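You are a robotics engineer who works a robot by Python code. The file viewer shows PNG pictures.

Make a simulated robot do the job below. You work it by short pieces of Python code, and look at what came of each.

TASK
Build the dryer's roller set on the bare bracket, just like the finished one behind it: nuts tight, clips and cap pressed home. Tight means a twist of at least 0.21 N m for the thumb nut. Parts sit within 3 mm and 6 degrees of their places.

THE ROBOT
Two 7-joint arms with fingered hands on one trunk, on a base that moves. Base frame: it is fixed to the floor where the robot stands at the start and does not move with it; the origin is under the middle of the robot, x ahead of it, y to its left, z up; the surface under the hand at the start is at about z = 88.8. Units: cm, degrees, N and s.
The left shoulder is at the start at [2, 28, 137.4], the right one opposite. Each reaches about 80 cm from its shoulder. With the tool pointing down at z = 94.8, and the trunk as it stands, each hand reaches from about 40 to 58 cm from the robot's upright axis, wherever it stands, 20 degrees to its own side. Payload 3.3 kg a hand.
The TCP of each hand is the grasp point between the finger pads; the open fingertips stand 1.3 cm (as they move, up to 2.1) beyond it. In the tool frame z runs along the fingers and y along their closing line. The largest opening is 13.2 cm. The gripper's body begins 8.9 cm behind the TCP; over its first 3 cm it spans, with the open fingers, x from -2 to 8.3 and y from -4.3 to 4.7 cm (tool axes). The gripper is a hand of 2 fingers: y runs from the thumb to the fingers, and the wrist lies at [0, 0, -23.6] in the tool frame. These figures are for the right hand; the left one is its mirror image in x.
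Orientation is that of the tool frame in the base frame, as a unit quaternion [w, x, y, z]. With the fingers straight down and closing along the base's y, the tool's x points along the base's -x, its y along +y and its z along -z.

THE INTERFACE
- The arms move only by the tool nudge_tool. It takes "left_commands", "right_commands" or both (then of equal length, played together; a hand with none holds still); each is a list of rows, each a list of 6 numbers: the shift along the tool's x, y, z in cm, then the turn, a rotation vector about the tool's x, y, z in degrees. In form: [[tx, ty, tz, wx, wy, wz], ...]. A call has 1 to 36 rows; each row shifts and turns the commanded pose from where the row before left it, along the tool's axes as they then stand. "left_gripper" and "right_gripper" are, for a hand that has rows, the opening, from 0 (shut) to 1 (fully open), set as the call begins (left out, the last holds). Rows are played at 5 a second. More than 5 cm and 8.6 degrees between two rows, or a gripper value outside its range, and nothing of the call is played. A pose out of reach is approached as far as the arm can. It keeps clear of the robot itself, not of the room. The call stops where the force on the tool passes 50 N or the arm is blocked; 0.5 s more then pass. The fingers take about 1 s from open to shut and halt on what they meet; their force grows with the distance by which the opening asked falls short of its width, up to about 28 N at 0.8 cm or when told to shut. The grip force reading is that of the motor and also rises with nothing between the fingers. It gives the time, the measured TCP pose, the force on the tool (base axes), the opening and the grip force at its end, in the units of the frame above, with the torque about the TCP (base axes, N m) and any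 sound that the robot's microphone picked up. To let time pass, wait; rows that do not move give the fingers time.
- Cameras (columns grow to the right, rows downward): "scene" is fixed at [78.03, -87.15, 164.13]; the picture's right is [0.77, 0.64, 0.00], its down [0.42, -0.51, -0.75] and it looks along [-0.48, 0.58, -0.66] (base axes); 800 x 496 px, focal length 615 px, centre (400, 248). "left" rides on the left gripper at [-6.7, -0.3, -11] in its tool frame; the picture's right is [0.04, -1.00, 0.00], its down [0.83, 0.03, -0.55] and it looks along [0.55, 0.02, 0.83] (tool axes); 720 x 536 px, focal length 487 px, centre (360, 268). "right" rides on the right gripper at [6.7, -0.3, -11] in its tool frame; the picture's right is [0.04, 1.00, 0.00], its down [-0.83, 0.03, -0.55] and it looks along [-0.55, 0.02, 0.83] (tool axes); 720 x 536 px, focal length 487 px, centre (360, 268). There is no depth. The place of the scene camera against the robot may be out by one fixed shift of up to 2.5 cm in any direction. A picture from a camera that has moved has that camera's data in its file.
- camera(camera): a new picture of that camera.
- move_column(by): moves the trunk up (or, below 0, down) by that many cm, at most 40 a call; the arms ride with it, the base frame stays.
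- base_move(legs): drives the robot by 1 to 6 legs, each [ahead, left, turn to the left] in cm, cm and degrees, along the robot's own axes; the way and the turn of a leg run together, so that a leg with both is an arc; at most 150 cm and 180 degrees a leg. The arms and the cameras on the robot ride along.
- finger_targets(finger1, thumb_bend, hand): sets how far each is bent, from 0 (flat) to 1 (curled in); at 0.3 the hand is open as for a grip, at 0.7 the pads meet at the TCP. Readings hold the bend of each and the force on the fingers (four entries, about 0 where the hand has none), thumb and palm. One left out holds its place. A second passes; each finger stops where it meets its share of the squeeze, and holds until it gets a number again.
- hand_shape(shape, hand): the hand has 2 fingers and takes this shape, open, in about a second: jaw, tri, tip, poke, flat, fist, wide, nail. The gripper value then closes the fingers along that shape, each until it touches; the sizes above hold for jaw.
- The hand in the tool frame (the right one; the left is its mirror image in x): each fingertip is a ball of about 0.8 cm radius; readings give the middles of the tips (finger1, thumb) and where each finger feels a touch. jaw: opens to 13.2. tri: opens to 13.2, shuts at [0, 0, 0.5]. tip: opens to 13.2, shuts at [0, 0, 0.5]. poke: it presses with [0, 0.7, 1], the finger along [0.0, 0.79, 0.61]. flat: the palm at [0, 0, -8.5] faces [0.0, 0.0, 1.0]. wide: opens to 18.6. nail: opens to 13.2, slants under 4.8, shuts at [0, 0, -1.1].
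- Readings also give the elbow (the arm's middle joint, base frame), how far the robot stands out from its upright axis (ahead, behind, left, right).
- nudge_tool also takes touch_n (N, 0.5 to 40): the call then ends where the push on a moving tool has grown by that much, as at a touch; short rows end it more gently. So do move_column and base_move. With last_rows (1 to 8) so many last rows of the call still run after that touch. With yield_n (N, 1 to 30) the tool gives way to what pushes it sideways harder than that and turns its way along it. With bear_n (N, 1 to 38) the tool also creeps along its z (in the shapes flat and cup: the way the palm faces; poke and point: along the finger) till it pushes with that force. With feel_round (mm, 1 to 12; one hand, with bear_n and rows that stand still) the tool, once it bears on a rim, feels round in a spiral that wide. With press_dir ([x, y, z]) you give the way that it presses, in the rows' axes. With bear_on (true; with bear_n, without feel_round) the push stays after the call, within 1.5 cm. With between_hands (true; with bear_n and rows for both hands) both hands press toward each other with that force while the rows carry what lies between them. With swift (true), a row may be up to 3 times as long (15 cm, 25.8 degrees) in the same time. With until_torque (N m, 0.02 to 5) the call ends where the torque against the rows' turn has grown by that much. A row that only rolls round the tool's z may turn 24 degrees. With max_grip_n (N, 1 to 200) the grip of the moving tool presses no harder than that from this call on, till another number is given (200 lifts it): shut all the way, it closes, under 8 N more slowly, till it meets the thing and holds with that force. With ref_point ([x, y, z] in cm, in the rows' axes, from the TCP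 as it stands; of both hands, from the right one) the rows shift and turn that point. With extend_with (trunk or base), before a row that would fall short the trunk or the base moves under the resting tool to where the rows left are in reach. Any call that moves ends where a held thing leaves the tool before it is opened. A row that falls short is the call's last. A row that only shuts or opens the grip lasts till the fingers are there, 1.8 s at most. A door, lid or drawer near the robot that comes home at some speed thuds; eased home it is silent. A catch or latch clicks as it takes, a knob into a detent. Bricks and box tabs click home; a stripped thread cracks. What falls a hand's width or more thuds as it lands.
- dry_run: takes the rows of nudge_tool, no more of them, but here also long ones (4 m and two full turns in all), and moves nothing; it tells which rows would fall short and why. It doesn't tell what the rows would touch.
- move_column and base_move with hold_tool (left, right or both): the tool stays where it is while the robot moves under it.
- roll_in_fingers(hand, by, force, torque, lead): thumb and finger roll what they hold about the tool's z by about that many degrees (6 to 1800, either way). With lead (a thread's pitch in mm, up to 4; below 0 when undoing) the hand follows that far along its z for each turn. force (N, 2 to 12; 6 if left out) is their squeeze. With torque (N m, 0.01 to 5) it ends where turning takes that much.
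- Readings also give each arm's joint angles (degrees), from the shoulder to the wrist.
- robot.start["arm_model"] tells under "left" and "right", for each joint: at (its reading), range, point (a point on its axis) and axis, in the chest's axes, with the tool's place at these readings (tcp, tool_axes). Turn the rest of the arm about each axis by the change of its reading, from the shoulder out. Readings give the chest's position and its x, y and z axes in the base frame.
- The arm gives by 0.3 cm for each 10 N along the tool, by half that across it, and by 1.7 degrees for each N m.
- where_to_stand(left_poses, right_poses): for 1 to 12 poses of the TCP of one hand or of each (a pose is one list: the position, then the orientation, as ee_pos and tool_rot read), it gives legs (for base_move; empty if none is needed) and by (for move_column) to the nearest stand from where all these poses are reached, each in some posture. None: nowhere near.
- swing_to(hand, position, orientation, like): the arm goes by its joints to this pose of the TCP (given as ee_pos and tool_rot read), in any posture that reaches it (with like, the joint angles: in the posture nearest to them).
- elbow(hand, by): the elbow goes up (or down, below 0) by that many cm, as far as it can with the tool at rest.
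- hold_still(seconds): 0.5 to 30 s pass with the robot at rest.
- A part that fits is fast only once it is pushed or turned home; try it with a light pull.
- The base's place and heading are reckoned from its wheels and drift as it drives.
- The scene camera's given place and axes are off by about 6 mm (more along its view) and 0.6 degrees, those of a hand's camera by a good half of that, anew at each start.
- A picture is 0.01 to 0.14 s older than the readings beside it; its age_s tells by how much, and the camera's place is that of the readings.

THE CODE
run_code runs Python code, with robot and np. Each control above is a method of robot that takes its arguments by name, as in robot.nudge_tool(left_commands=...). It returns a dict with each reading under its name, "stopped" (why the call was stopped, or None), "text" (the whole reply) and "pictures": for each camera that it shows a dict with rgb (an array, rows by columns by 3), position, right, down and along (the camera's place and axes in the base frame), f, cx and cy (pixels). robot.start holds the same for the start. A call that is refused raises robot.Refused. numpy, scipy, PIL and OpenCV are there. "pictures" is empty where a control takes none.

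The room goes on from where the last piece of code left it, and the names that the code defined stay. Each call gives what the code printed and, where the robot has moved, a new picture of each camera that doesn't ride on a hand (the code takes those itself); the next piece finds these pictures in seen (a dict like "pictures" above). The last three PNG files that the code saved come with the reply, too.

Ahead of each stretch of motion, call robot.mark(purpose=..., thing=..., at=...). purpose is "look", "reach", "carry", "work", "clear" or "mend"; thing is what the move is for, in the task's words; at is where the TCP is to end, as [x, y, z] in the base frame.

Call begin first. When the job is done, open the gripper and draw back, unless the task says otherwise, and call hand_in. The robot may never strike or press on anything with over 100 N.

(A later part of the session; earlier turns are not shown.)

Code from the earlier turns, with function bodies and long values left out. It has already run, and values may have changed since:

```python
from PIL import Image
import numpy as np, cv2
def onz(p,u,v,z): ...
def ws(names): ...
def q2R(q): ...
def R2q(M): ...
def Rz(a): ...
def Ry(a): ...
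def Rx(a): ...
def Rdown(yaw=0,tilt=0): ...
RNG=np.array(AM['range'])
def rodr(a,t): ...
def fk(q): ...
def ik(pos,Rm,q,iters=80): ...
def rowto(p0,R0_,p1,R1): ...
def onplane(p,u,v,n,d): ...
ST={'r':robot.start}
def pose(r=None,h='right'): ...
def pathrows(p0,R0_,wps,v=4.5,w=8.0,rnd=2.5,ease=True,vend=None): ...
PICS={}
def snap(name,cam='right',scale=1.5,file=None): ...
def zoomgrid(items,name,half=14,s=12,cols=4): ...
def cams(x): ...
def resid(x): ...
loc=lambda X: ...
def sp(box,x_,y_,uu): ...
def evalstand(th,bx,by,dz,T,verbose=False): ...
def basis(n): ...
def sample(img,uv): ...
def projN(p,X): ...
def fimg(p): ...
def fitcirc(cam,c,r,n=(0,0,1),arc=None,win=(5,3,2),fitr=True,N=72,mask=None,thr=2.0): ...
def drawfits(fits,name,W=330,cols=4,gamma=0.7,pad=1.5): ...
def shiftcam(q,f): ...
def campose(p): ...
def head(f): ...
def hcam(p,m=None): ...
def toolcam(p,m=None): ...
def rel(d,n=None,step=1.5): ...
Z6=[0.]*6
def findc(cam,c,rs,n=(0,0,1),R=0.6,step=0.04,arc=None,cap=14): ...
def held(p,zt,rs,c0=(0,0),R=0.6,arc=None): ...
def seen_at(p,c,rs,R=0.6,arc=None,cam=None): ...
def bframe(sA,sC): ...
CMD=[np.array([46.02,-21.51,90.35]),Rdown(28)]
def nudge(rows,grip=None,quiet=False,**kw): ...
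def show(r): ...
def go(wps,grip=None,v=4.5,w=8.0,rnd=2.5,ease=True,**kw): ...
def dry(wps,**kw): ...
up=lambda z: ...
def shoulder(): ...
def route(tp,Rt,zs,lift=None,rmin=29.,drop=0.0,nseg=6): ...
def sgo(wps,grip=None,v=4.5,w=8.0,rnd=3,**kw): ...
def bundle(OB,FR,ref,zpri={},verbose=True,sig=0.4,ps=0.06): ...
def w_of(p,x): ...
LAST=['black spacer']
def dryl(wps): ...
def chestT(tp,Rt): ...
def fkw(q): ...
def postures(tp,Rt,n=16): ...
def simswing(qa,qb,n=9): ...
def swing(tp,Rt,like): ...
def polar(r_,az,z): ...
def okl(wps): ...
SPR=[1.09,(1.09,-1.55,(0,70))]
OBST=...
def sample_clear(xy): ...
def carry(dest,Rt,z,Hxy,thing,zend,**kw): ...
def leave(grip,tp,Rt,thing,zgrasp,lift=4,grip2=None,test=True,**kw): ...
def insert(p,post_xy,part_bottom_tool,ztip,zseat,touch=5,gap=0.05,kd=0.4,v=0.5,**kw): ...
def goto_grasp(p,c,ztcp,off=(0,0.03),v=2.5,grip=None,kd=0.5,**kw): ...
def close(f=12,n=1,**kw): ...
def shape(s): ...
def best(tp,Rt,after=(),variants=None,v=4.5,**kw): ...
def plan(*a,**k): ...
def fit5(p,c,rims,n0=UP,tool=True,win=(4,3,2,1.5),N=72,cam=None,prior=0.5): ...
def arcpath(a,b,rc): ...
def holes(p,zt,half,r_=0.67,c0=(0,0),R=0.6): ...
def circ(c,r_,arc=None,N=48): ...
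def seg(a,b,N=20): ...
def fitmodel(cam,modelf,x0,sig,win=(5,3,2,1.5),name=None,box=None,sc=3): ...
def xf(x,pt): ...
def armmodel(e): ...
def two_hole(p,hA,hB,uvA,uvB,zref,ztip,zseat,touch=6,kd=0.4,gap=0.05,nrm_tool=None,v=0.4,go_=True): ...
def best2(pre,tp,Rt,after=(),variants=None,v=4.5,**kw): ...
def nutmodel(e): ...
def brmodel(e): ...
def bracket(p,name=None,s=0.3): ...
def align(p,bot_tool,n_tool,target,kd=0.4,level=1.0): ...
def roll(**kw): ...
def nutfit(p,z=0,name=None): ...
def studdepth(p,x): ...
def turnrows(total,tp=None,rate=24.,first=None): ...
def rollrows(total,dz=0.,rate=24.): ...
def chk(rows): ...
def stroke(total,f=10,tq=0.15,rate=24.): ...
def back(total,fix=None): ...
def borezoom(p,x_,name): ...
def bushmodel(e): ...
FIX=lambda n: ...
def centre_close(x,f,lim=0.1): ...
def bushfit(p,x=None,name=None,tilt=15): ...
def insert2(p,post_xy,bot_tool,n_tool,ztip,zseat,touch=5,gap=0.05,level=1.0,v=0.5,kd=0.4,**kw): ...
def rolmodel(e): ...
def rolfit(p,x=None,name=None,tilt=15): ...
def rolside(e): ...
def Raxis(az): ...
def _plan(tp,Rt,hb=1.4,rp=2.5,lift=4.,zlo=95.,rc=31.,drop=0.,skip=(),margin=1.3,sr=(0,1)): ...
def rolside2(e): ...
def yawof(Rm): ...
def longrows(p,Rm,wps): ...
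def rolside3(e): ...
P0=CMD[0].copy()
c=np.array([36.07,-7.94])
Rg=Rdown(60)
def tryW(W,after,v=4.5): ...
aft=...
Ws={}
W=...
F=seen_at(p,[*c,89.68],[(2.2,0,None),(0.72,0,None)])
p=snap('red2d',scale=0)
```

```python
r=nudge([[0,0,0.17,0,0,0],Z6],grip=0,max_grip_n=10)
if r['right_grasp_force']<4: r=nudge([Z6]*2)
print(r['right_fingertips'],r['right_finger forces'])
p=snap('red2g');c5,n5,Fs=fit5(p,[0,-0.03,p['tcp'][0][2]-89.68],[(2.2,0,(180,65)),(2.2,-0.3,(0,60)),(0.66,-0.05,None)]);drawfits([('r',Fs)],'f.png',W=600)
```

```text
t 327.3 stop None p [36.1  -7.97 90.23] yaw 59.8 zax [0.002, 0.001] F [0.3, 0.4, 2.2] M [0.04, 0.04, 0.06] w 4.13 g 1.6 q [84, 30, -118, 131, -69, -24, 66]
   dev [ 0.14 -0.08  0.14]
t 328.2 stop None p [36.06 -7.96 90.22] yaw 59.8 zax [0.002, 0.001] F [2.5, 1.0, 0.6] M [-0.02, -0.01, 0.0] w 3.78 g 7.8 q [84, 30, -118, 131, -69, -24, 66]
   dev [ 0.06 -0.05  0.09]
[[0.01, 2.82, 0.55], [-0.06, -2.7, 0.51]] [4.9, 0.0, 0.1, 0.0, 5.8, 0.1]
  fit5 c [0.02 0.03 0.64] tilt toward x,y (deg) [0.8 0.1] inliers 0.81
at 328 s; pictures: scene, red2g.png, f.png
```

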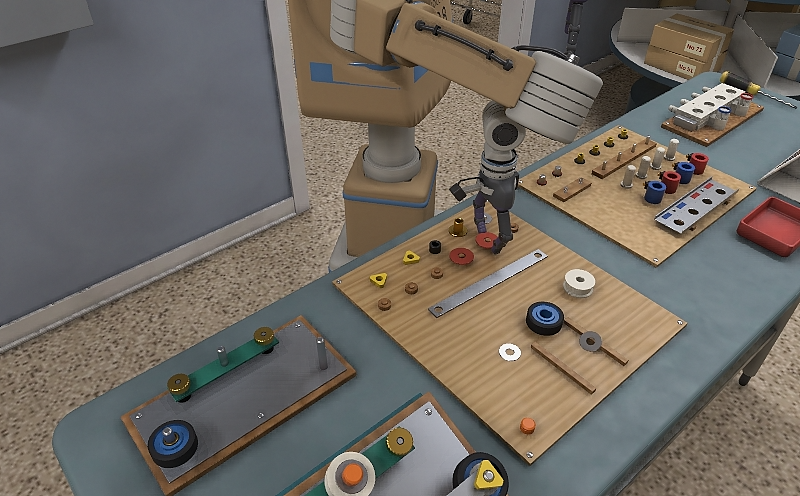

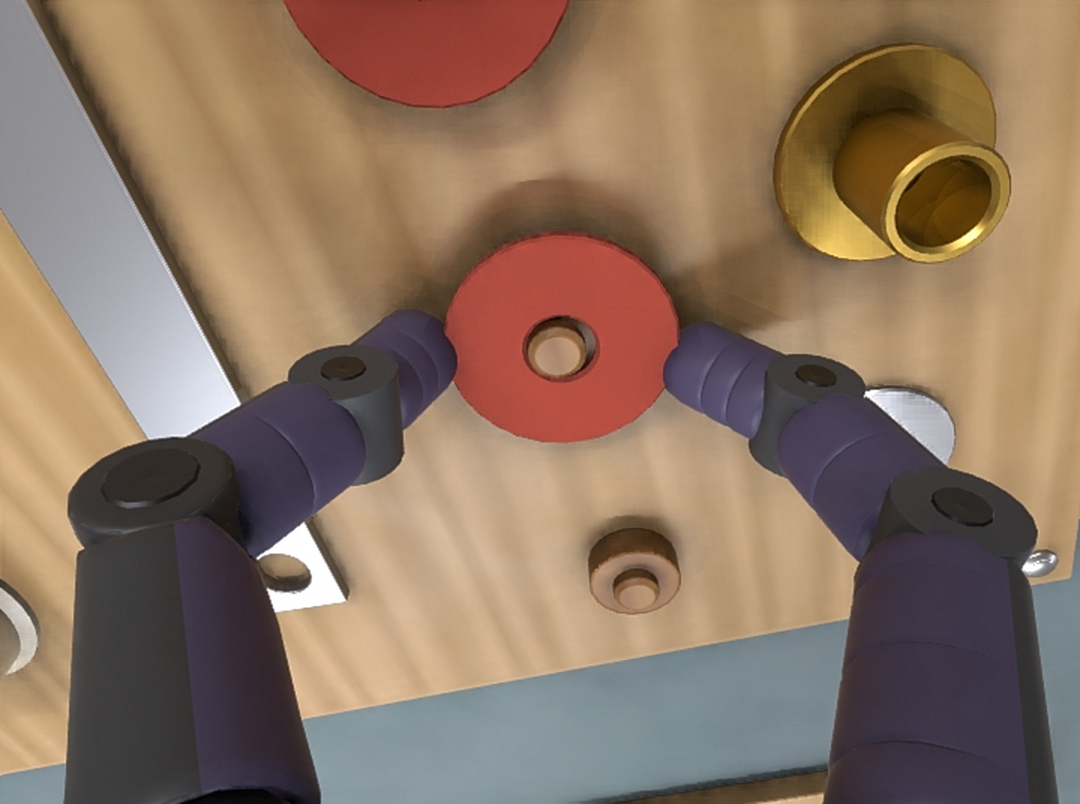

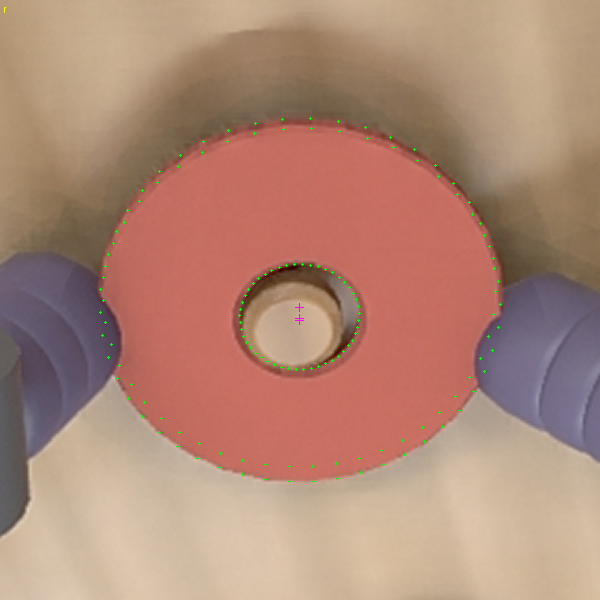

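```python
robot.mark(purpose='carry',thing='red washer',at=[22.05,-57.6,92.5])
r=go([(up(92.4),None)],v=0.8)
p=snap('red2l');c5,n5,Fs=fit5(p,c5,[(2.2,0,(180,65)),(2.2,-0.3,(0,60)),(0.66,-0.05,None)]);print(r['right_fingertips'],r['right_finger forces'])
```

```text
t 329.3 stop stopped in row 4 (right hand): the held thing left the tool; the commanded pose is now the measured one p [35.88 -8.13 90.99] yaw 59.8 zax [-0.001, -0.003] F [-0.2, -0.6, -0.1] M [0.0, -0.02, -0.01] w 1.41 g 0.1 q [86, 30, -117, 133, -70, -23, 67]
   >> stopped in row 4 (right hand): the held thing left the tool; the commanded pose is now the measured one
   dev [-0.13 -0.21 -1.41]
  fit5 c [-0.02  0.1   0.72] tilt toward x,y (deg) [ 8.1 20.1] inliers 0.36
[[-0.01, 1.46, 0.54], [0.04, -1.53, 0.42]] [0.1, 0.0, 0.0, 0.0, 0.1, 0.0]
at 330 s; pictures: scene, red2l.png
```

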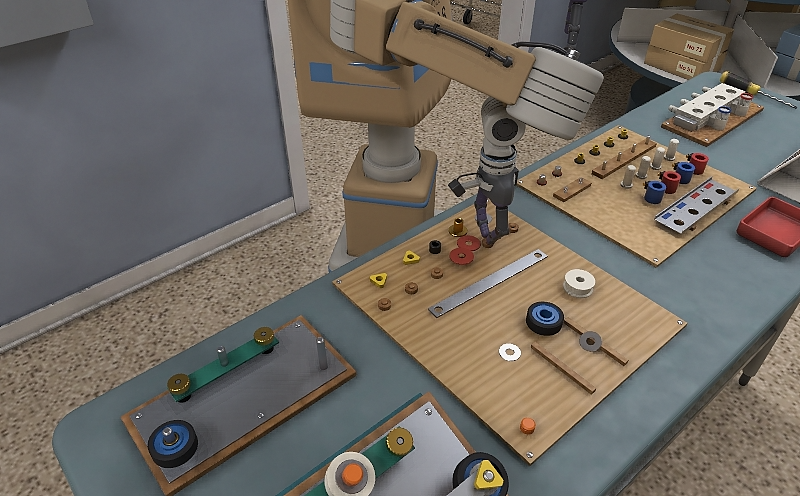

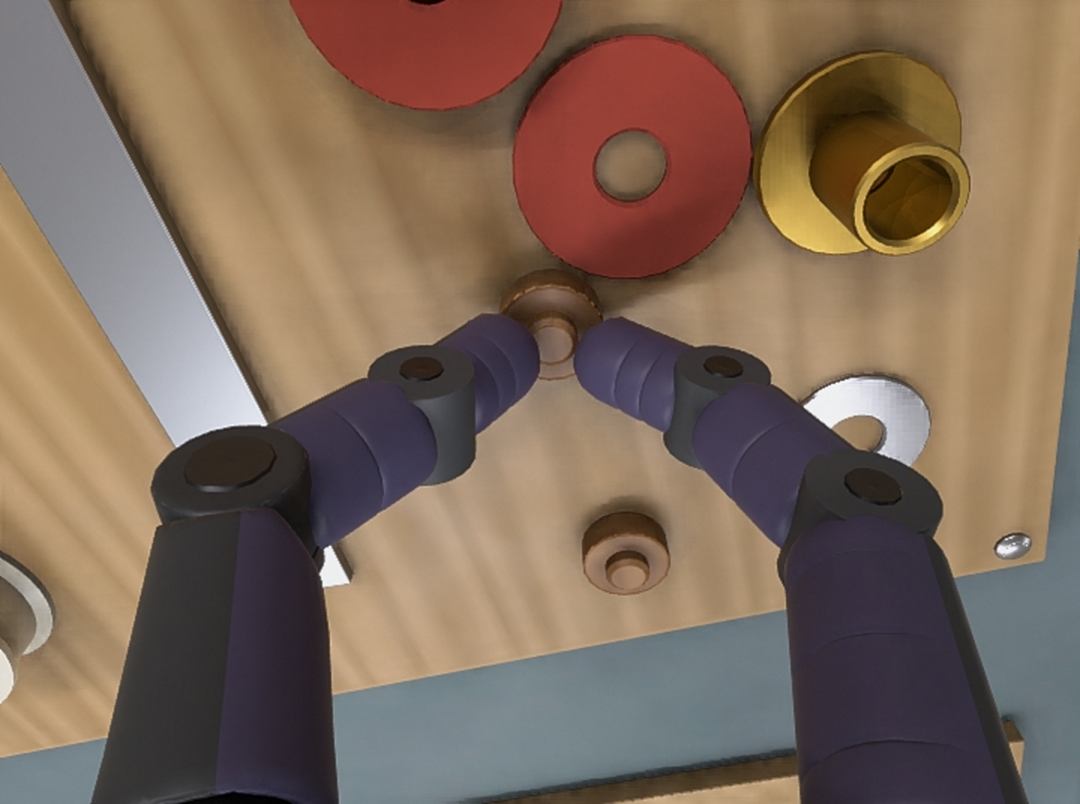

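```python
p=PICS['red2l'];cam=hcam(p)
c0=onz(cam,632/1.5,163/1.5,89.1);print(c0)
cr2,nr2,Fs=fit5(p,c0,[(2.2,0,None),(0.72,0,None)],n0=(0,0,1),tool=False,win=(6,4,3,2,1.5))
Fb=seen_at(p,[29.4,-8,89.18],[(1.76,0,(0,90))]);print('bush',Fb[0]['c'],Fb[0]['r'])
F3=fitcirc(cam,[34.79,-14.69,89.68],2.2,arc=(70,70),fitr=False,win=(8,4,2));print('red3',F3['c'])
Fp=fitcirc(cam,[36.0,-7.95,89.38],1.0,win=(6,4,2));print('peg',Fp['c'],Fp['r'])
drawfits([('r',Fs),('b',Fb),('3',F3),('p',Fp)],'f.png',W=450,cols=2)
print(RNG)
```

```text
[ 33.27 -10.32  89.1 ]
  fit5 c [ 33.4  -10.27  88.92] tilt toward x,y (deg) [ 8.7 -4.4] inliers 0.54
bush [29.65 -8.51 89.18] 1.775863167606497
red3 [ 34.79 -14.79  89.68]
peg [36.11 -8.04 89.38] 1.0969479272809561
[[ -66.  170.]
 [ -23.  147.]
 [-147.  147.]
 [   2.  144.]
 [ -84.   84.]
 [-115.  115.]
 [-172.  172.]]
at 330 s; pictures: f.png
```

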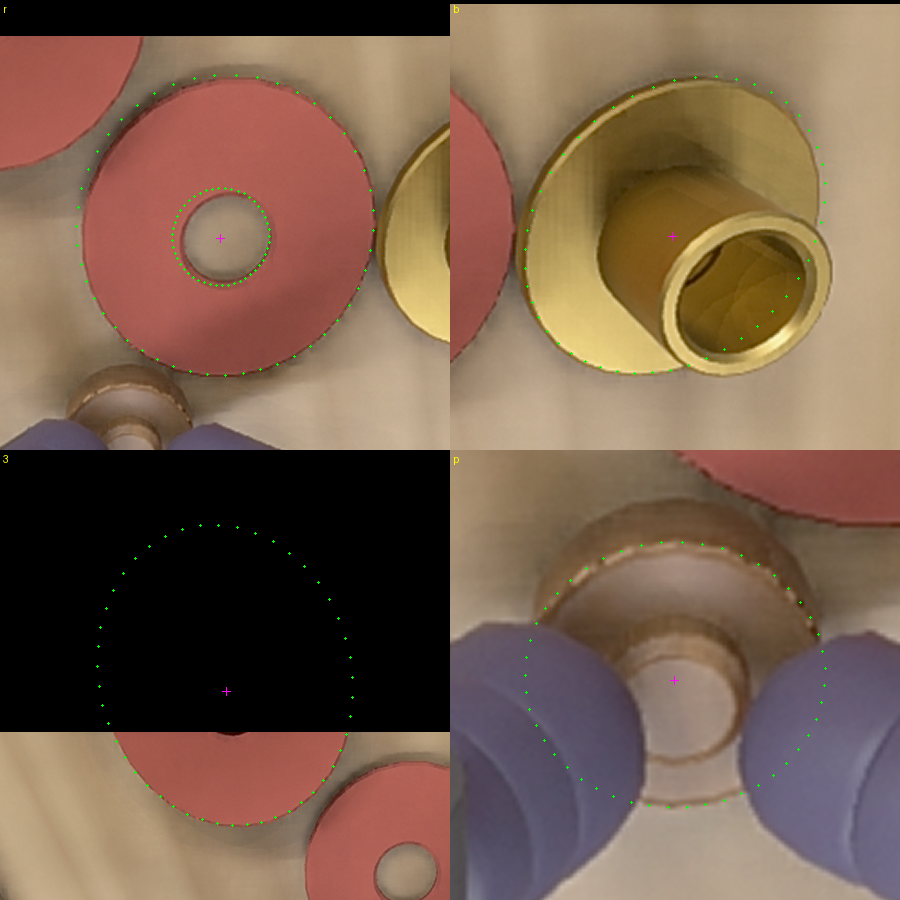

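```python
ims=[Image.fromarray(PICS[k]['rgb']).crop((200,130,540,340)).resize((850,525),Image.BICUBIC) for k in ('red1d','red1g','red1l','pR3')]
out=Image.new('RGB',(1700,1050))
for i,im in enumerate(ims): out.paste(im,((i%2)*850,(i//2)*525))
out.save('f.png')
for k in ('red1l','pR3'):
    fit5(PICS[k],[0,0,-0.55],[(2.2,0,(180,65)),(2.2,-0.3,(0,60)),(0.66,-0.05,None)],win=(8,5,3,2,1.5))
for yaw in (60,75,90,100,45):
    print(yaw,okl([(up(94),None),([34.79,-14.75,93.5],Rdown(yaw)),([34.79,-14.75,88.7],None),([34.79,-14.75,94],None),([44,-26,95],Rdown(40)),([42,-42,96],Rdown(20)),([22,-57.6,98],Rdown(10)),([22,-57.6,91],None)]))
print(robot.start.keys())
```

```text
fit5 c [-0.23 -0.06 -0.25] tilt toward x,y (deg) [-0.   0.8] inliers 0.94
  fit5 c [-0.31 -0.09 -0.13] tilt toward x,y (deg) [1.9 0.5] inliers 0.94
60  row 2, 4 (row 2: joint 3, 4 at its end (1 is at the shoulder); short by 1.2 cm an
75  row 2, 4, 5 (row 2: joint 3, 4 at its end (1 is at the shoulder); short by 1.2 cm
90  row 2, 4, 5 (row 2: joint 3, 4 at its end (1 is at the shoulder); short by 1.4 cm
100  row 2, 4, 5 (row 2: joint 3, 4 at its end (1 is at the shoulder); short by 1.4 cm
45  row 2, 4 (row 2: joint 3, 4 at its end (1 is at the shoulder); short by 1.2 cm an
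dict_keys(['stopped', 'text', 'time', 'left_ee_pos', 'left_tool_rot', 'left_force', 'left_wrist_torque', 'left_width', 'left_grasp_force', 'left_shape', 'left_bend', 'left_finger forces', 'left_fingertips', 'left_joint angles', 'left_elbow', 'right_ee_pos', 'right_tool_rot', 'right_force', 'right_wrist_torque', 'right_width', 'right_grasp_force', 'right_shape', 'right_bend', 'right_finger forces', 'right_fingertips', 'right_joint angles', 'right_elbow', 'trunk travel left (down, up)', 'robot x, y, heading', 'stands out', 'chest position', 'chest axes', 'pictures', 'arm_model'])
at 330 s; pictures: scene, f.png
```

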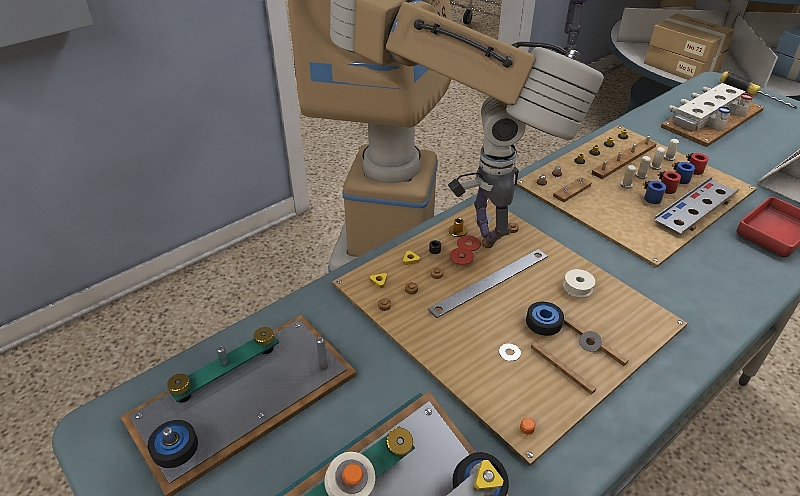

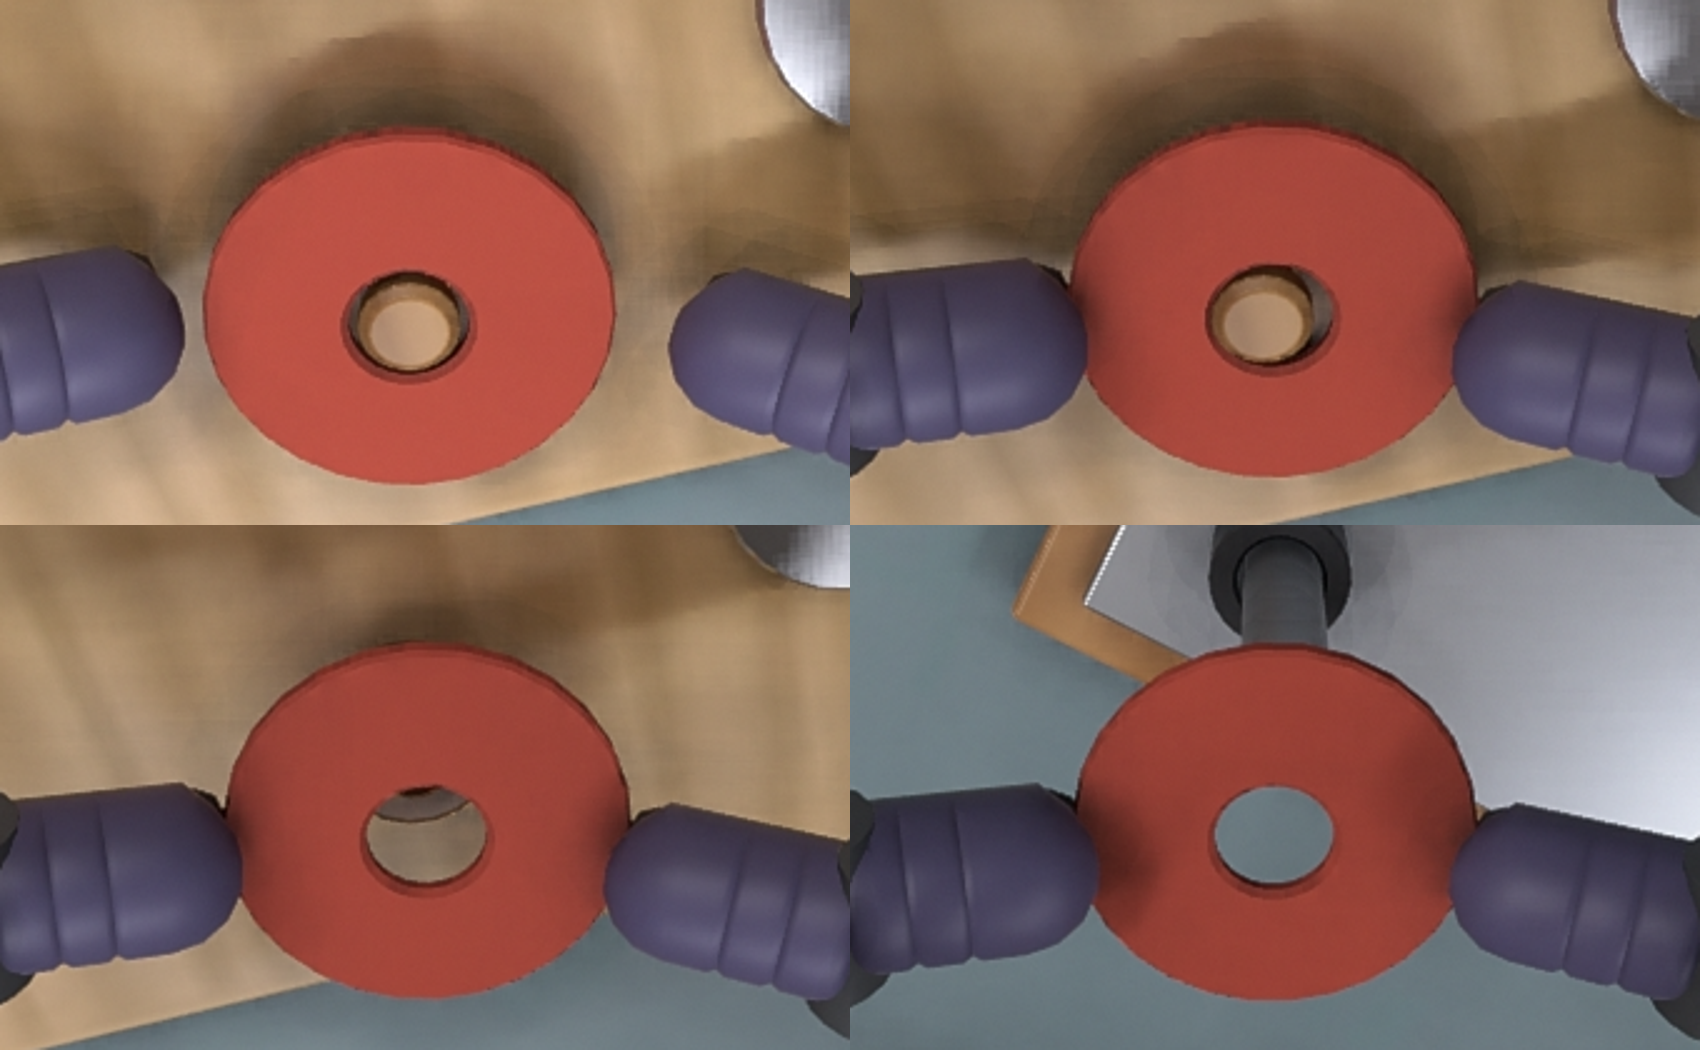

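```python
print(ST['r']['trunk travel left (down, up)'])
def oklD(wps,D): return okl([(np.array(q,float)-[0,0,D],Rn) for q,Rn in wps])
for D in (4,6,8):
    Wa=[([34.79,-14.75,93],Rdown(66)),([34.79,-14.75,88.7],None),([34.79,-14.75,93],None),([42,-26,95],Rdown(66)),([41,-42,96.5],Rdown(66)),([36,-54,98],Rdown(66)),([22,-57.6,97],Rdown(66)),([22,-57.6,91],None),([22,-57.6,97],None),([36,-54,98],None),([43,-40,96],None),([54.4,-8,94],Rdown(60)),([54.4,-8,90.3],None),([54.4,-8,94],None),([43,-40,96],None),([36,-54,99],None),([22,-57.6,98],None),([22,-57.6,93],None),([22,-57.6,98],None),([36,-54,98],None),([43,-40,96],None),([61.4,-18,93],Rdown(80)),([61.4,-18,88.7],None),([61.4,-18,93],None),([43,-40,96],None),([36,-54,99],None),([28.3,-70.7,97],Rdown(40)),([28.3,-70.7,94],None),([36,-54,99],None),([43,-40,96],None),([61.8,-37.9,94],None),([61.8,-37.9,89],None)]
    print(D,oklD(Wa,D))
```

```text
[-60.2, 15.9]
Traceback (most recent call last):
  File "code113", line 5, in <module>
    print(D,oklD(Wa,D))
            ~~~~^^^^^^
  File "code113", line 2, in oklD
    def oklD(wps,D): return okl([(np.array(q,float)-[0,0,D],Rn) for q,Rn in wps])
                            ~~~^^^^^^^^^^^^^^^^^^^^^^^^^^^^^^^^^^^^^^^^^^^^^^^^^^
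  File "code37", line 7, in okl
    t=robot.dry_run(right_commands=rows)['text'].split('\n')[0];return 'ok' if t.startswith('every') else t[28:110]
      ~~~~~~~~~~~~~^^^^^^^^^^^^^^^^^^^^^
Refused: row 31 goes too far
at 330 s; pictures: scene
```

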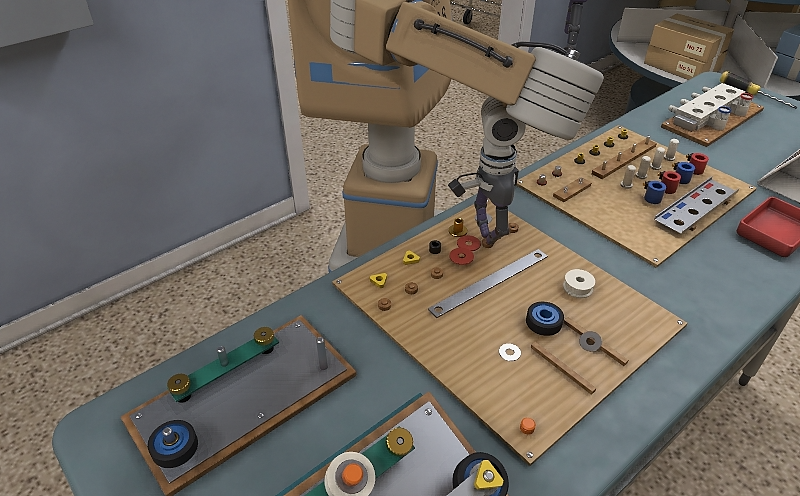

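```python
for D in (4,6,8,10):
    print(D,oklD(Wa[:29],D))
for D in (6,10,14):
  for nm,q in dict(red=(33.3,-10.3),sp1=(29.3,-15.4),bush=(29.6,-8.4),w1=(31,-1.7),clipB=(27.64,-20.41),clipA=(26.92,-28.3),strip=(42,-16.3)).items():
    print(D,nm,[oklD([([*q,94],Rdown(y_)),([*q,88.7],None),([*q,94],None),([40,-35,96],None),([32.7,-47.9,98],None)],D)[:40] for y_ in (0,70)])
```

```text
4 ok
6  row 28 (row 28: joint 3 at its end (1 is at the shoulder); short by 1.0 cm and 0.
8  row 28 (row 28: joint 3 at its end (1 is at the shoulder); short by 2.9 cm and 0.
10  row 27, 28 (row 27: joint 3 at its end (1 is at the shoulder); short by 1.3 cm an
6 red ['ok', 'ok']
6 sp1 ['ok', 'ok']
6 bush ['ok', 'ok']
6 w1 ['ok', 'ok']
6 clipB [' row 1, 3, 4 (row 1: joint 3, 4 at its e', ' row 1, 3, 4 (row 1: joint 3, 4 at its e']
6 clipA [' row 1, 3 (row 1: joint 3, 4 at its end ', ' row 1, 3 (row 1: joint 3, 4 at its end ']
6 strip ['ok', 'ok']
10 red ['ok', 'ok']
10 sp1 ['ok', 'ok']
10 bush ['ok', 'ok']
10 w1 ['ok', 'ok']
10 clipB ['ok', 'ok']
10 clipA ['ok', 'ok']
10 strip ['ok', 'ok']
14 red ['ok', 'ok']
14 sp1 ['ok', 'ok']
14 bush ['ok', 'ok']
14 w1 ['ok', 'ok']
14 clipB ['ok', 'ok']
14 clipA ['ok', 'ok']
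14 strip ['ok', 'ok']
at 330 s; pictures: scene
```

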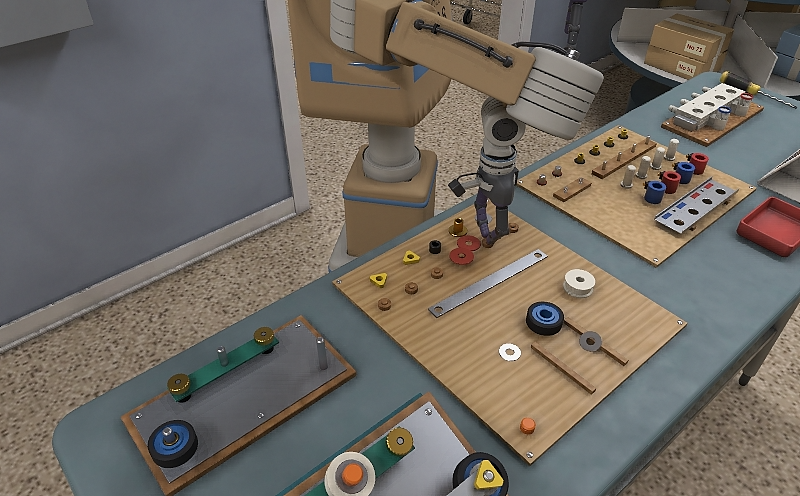

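```python
for D in (4,5):
  for nm,q in dict(red=(33.3,-10.3),sp1=(29.3,-15.4),bush=(29.6,-8.4),w1=(31,-1.7),strip=(42,-16.3)).items():
    print(D,nm,[oklD([([*q,93.5],Rdown(y_)),([*q,88.7],None),([*q,93.5],None),([38,-18,94],None),([40,-35,96],None),([32.7,-47.9,99],None)],D)[:70] for y_ in (0,70)])
print(oklD(Wa[:29],5))
```

```text
4 red ['ok', 'ok']
4 sp1 [' row 1, 3 (row 1: joint 3, 4 at its end (1 is at the shoulder); short ', ' row 1, 3 (row 1: joint 3, 4 at its end (1 is at the shoulder); short ']
4 bush ['ok', 'ok']
4 w1 ['ok', 'ok']
4 strip ['ok', 'ok']
5 red ['ok', 'ok']
5 sp1 ['ok', 'ok']
5 bush ['ok', 'ok']
5 w1 ['ok', 'ok']
5 strip ['ok', 'ok']
ok
at 330 s; pictures: scene
```

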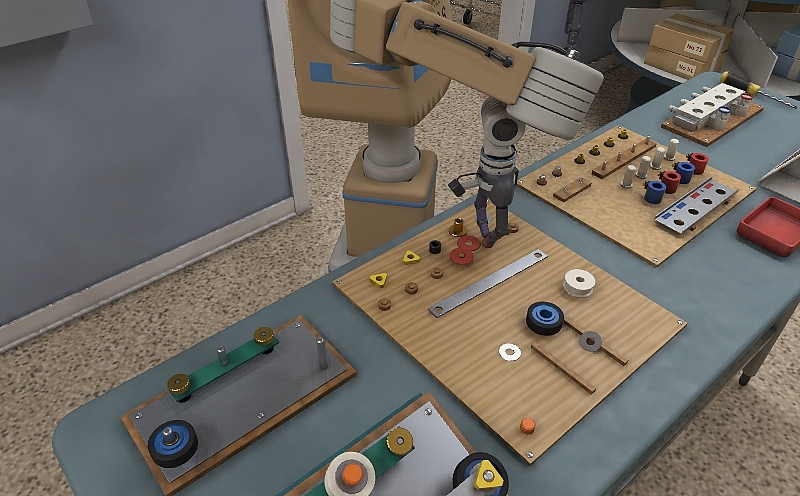

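```python
robot.mark(purpose='reach',thing='spacer',at=[29.3,-15.4,90.33]);LAST[0]='spacer'
r=robot.move_column(by=5);ST['r']=r;show(r);pm,Rq=pose(r);CMD[0]=pm.copy();CMD[1]=Rdown(60);print(shoulder())
print(okl([([29.3,-15.4,93.3],Rdown(40)),([29.3,-15.4,90.3],None),([29.3,-15.4,93.3],None),([36,-22,94],None),([39,-35,97],None),([32.7,-47.9,98.5],None),([32.7,-47.9,91],None)]))
r=sgo([([30.5,-14,94.5],Rdown(44)),([29.3,-15.4,93.3],Rdown(40))],grip=0.31,v=3.5)
p=snap('sp1h');F=seen_at(p,[29.3,-15.4,90.35],SPR,R=0.8)
for f in F: print(f['c'],f['r'],f['n'])
drawfits([('sp1',F)],'f.png',W=500)
```

```text
t 330.9 stop None p [35.85 -7.98 95.97] yaw 59.8 zax [0.001, -0.002] F [0.3, -0.1, 0.2] M [-0.03, 0.0, 0.0] w 0.01 g 10.0 q [74, 34, -102, 132, -84, -24, 66]
[ 19.77 -22.37 137.27]
ok
t 332.4 stop None p [ 29.34 -15.39  93.24] yaw 40.0 zax [-0.001, -0.003] F [-0.1, 0.5, 0.0] M [-0.02, 0.02, -0.05] w 4.04 g 0.2 q [74, 32, -126, 144, -74, -44, 98]
   dev [ 0.04  0.01 -0.06]
[ 29.47 -15.6   90.35] 1.0870516448606204 0.8055555555555556
[ 29.51 -15.6   88.8 ] 1.074610995256816 0.5172413793103449
at 332 s; pictures: scene, sp1h.png, f.png
```

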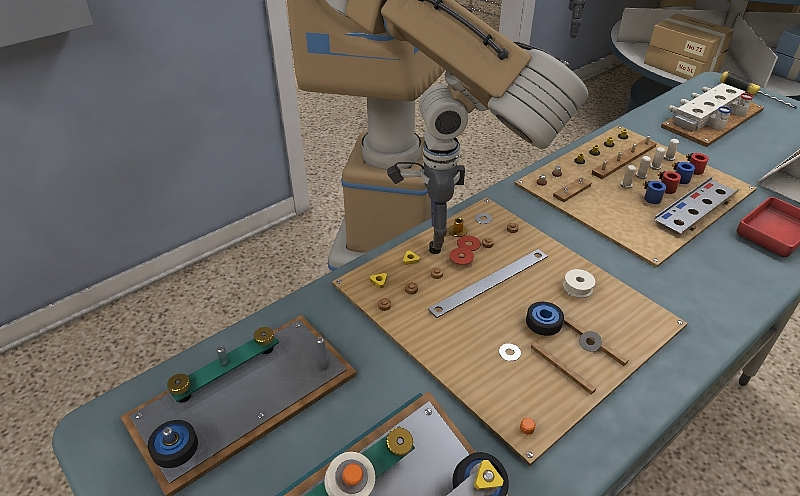

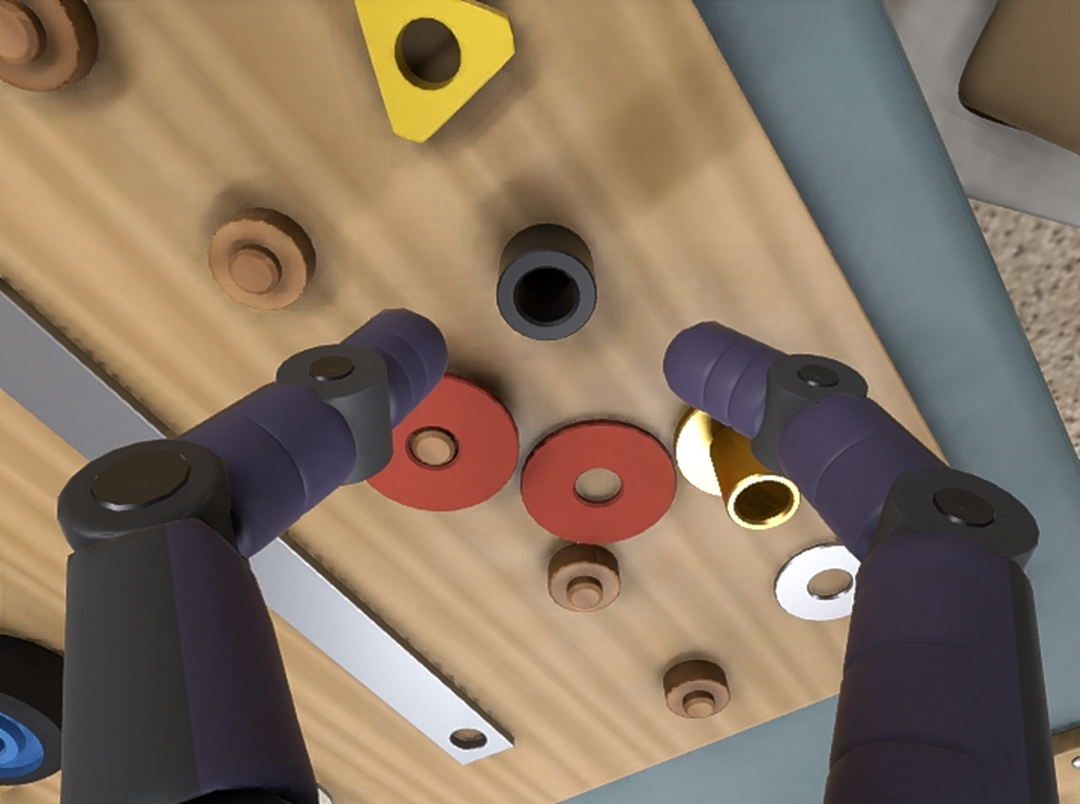

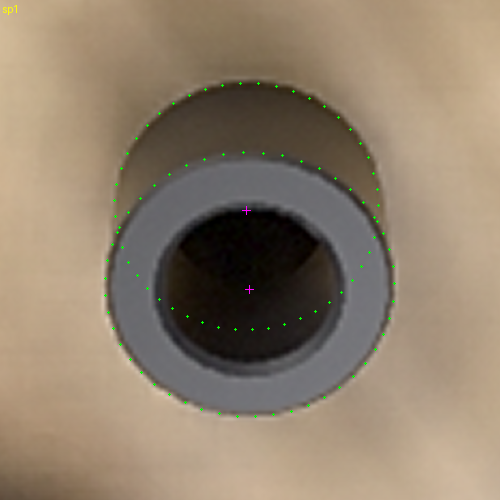

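```python
r=goto_grasp(p,F[0]['c'],90.33,off=(0,-0.03),v=1.6)
p=snap('g',scale=0);Fh=held(p,p['tcp'][0][2]-90.35,[1.09]);x=Fh[0]['c']
r=centre_close([x[0],x[1]+0.03],11,lim=0.15)
p=snap('sp1g');Fh=held(p,p['tcp'][0][2]-90.35,[1.09])
```

```text
grasp correction [ 0.13 -0.18 -2.95]
t 333.5 stop None p [ 29.41 -15.77  90.37] yaw 40.1 zax [-0.001, -0.003] F [-0.6, 0.6, -1.3] M [0.01, -0.01, -0.03] w 4.05 g 0.1 q [68, 36, -125, 138, -68, -47, 85]
   dev [-0.03 -0.19  0.04]
  held rim [-0.09  0.08  0.02] r 1.091 n 0.99
t 335.0 stop None p [ 29.4  -15.77  90.4 ] yaw 40.1 zax [-0.002, -0.001] F [-1.0, -0.1, -0.6] M [0.02, -0.01, -0.03] w 1.71 g 11.3 q [68, 37, -125, 138, -68, -47, 85]
   dev [-0.03 -0.14  0.06]
   tips [[0.01, 1.76, 0.53], [0.01, -1.46, 0.4]] [9.5, 0.0, 0.0, 0.0, 9.4, 0.1]
  held rim [-0.19  0.12  0.05] r 1.067 n 0.89
at 335 s; pictures: scene, sp1g.png
```

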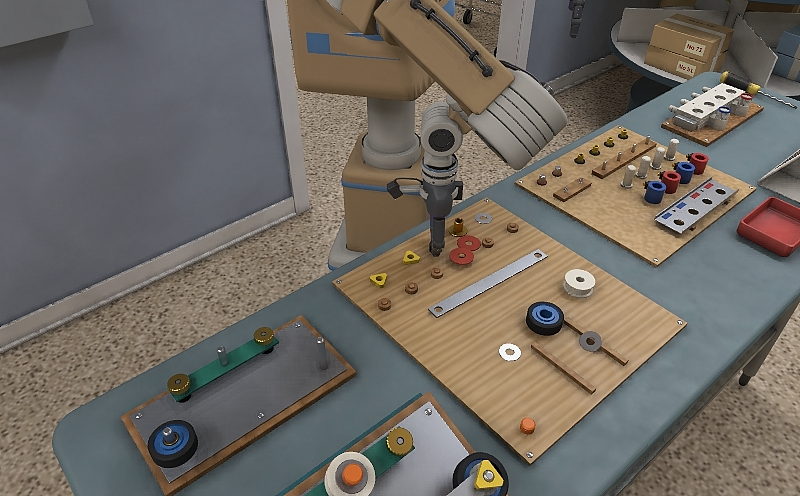

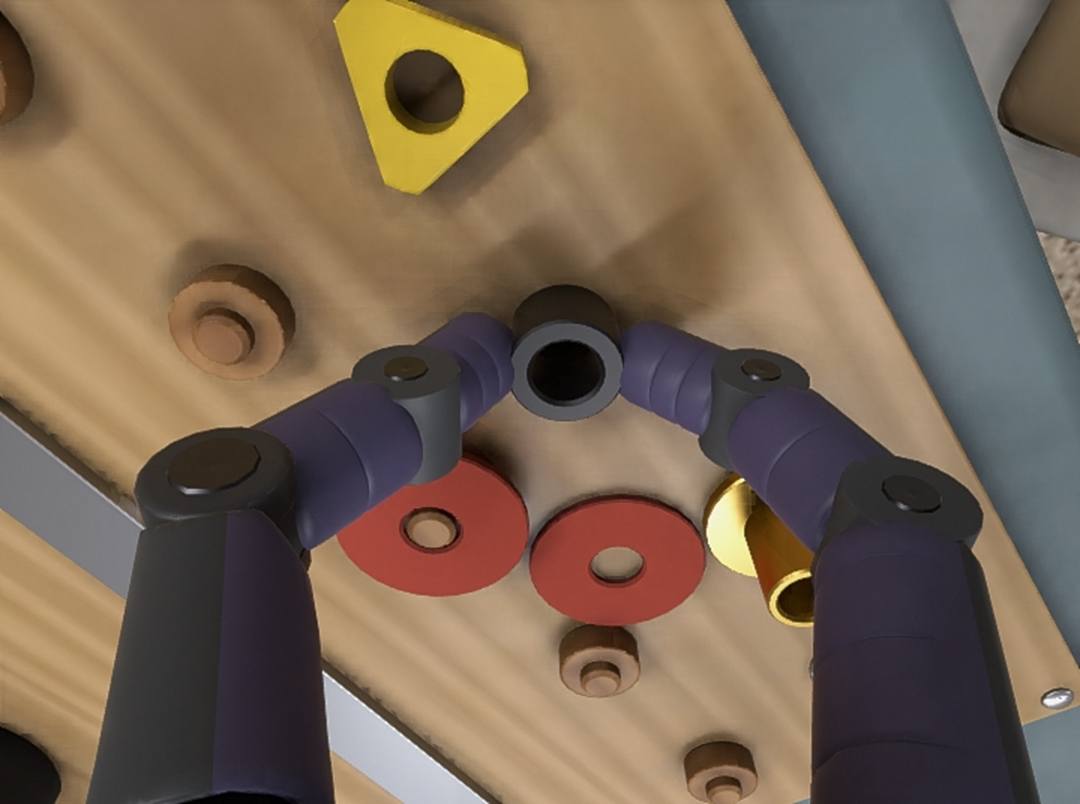

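```python
H=Fh[0]['c'].copy();Rt=Rdown(35);tp=np.r_[32.75,-47.95,0]-Rt@np.r_[H[:2],0];tp[2]=99.1
robot.mark(purpose='carry',thing='spacer',at=[float(tp[0]),float(tp[1]),91.1])
W=[(up(92.8),None),([35,-20,94.3],None),([38,-33,97.8],Rdown(37)),([35.5,-43,99.1],Rt),(tp,Rt)]
print(okl(W+[(np.r_[tp[:2],91],None),(np.r_[tp[:2],98],None),([38,-35,97],None),([37,-20,94],None),([34.8,-14.7,93],Rdown(66)),([34.8,-14.7,88.7],None)]))
r=sgo(W)
p=snap('pL1');c5,n5,Fs=fit5(p,H,[(1.09,0,None),(0.72,0,None),(1.09,-1.55,(0,70))],prior=0.15)
B=bracket(p,'f.png');print(B)
```

```text
ok
t 337.8 stop None p [ 32.72 -48.28  99.22] yaw 35.2 zax [0.004, 0.001] F [-0.3, 0.7, 1.1] M [-0.01, 0.0, 0.02] w 1.68 g 10.8 q [82, 134, -110, 121, -64, -8, -23]
   dev [ 0.05 -0.12  0.12]
  fit5 c [-0.27  0.11  0.15] tilt toward x,y (deg) [-1.4  0.6] inliers 0.88
  model [ 22.26 -57.7   89.59   0.01  -0.02 -11.05  -1.93  10.99  13.9   -0.96  12.98   9.93] inliers 0.23
{'studL': array([ 23.56, -51.04,  89.59]), 'studR': array([ 20.96, -64.35,  89.59]), 'postL': array([ 32.93, -48.06,  89.6 ]), 'postR': array([ 28.52, -70.66,  89.59]), 'pin': array([ 22.26, -57.7 ,  89.59])}
at 338 s; pictures: scene, pL1.png, f.png
```

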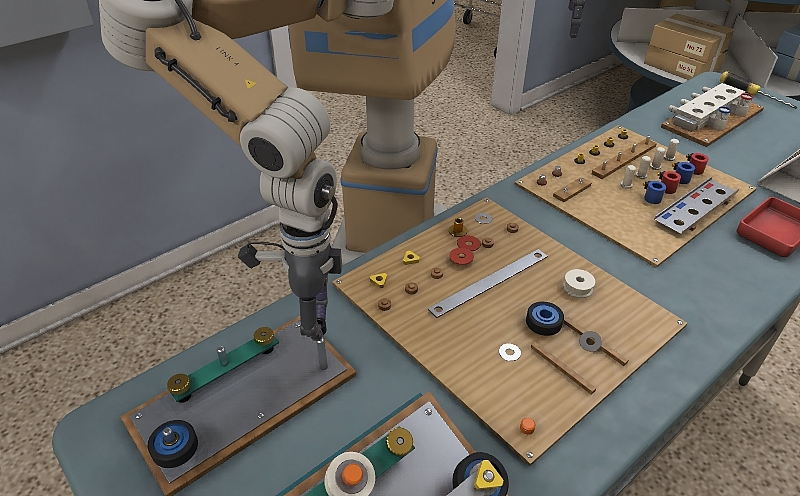

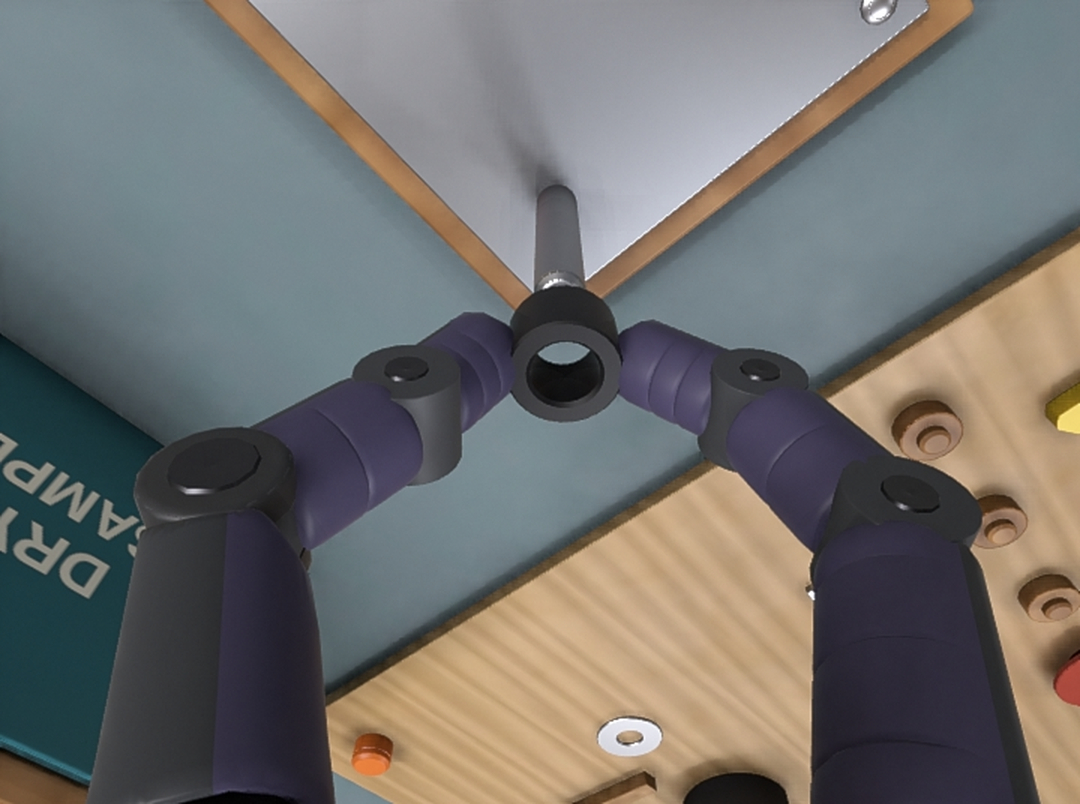

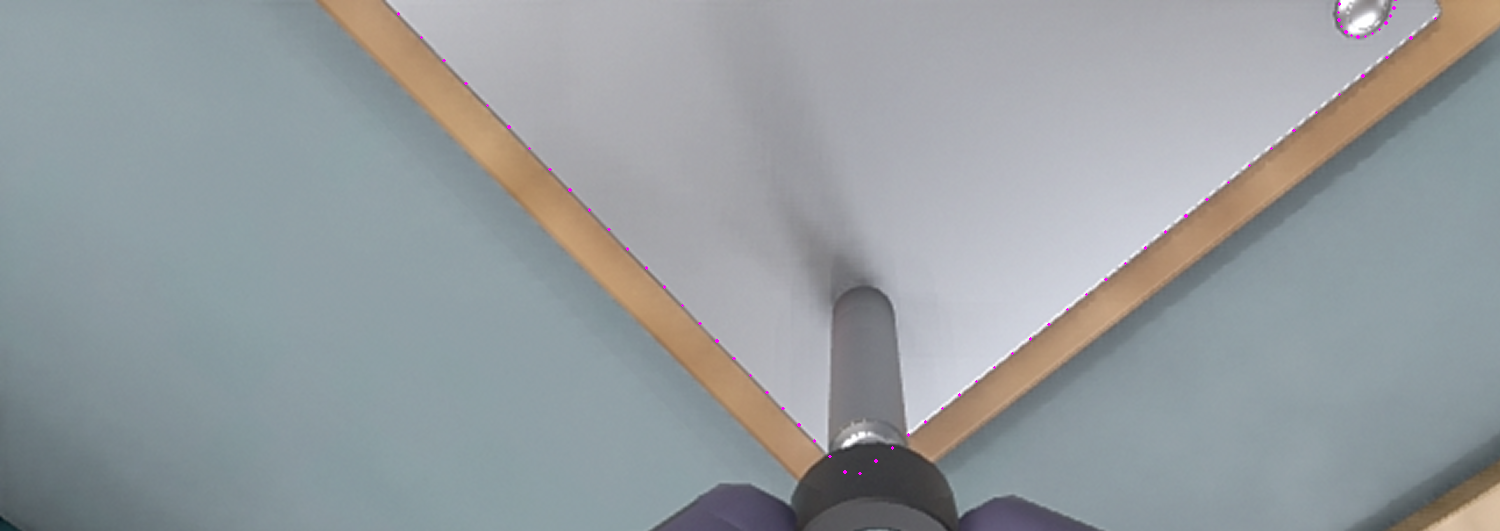

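```python
cam=hcam(p)
Fb=fitcirc(cam,[32.85,-48.05,89.55],0.6,arc=(215,75),fitr=False,win=(5,3,2));Ft=fitcirc(cam,[32.85,-48.05,95.55],0.6,arc=(215,70),fitr=False,win=(4,3,2))
print(Fb['c'],Fb['n'],Ft['c'],Ft['n']);drawfits([('b',Fb),('t',Ft),('sp',Fs)],'f.png',W=450,pad=2)
print(w_of(p,c5-1.55*n5))
```

```text
[ 32.91 -48.07  89.55] 1.0 [ 32.92 -48.    95.55] 0.7586206896551724
[ 32.86 -48.06  97.52]
at 338 s; pictures: f.png
```

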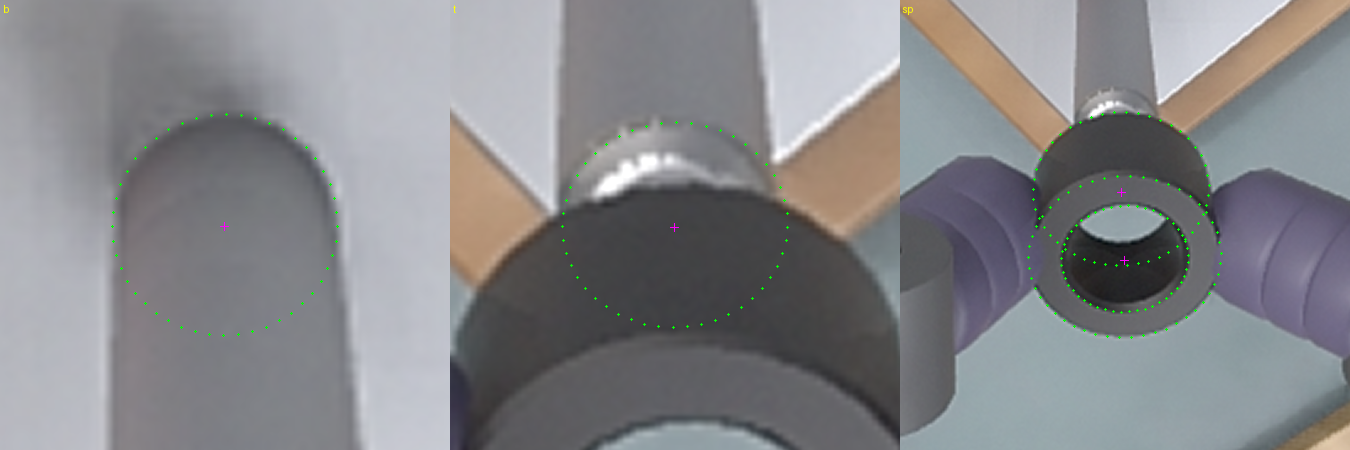

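```python
PL=np.array([32.92,-48.05])
r=insert2(p,PL,c5-1.55*n5,n5,95.78,89.55,touch=5,gap=0.08,v=0.5,level=0.8)
p=snap('pL2');print(w_of(p,c5-1.55*n5))
```

```text
align shift [ 0.04 -0.01 -1.25] turn [ 0.95 -0.48  0.  ]
t 341.3 stop None p [ 32.61 -48.29  91.27] yaw 35.1 zax [0.009, 0.019] F [-0.3, -0.3, 0.4] M [0.0, 0.0, 0.01] w 1.67 g 11.2 q [93, 129, -132, 109, -52, -13, -31]
   dev [-0.13 -0.05  0.  ]
[ 32.76 -48.04  89.58]
at 341 s; pictures: scene, pL2.png
```

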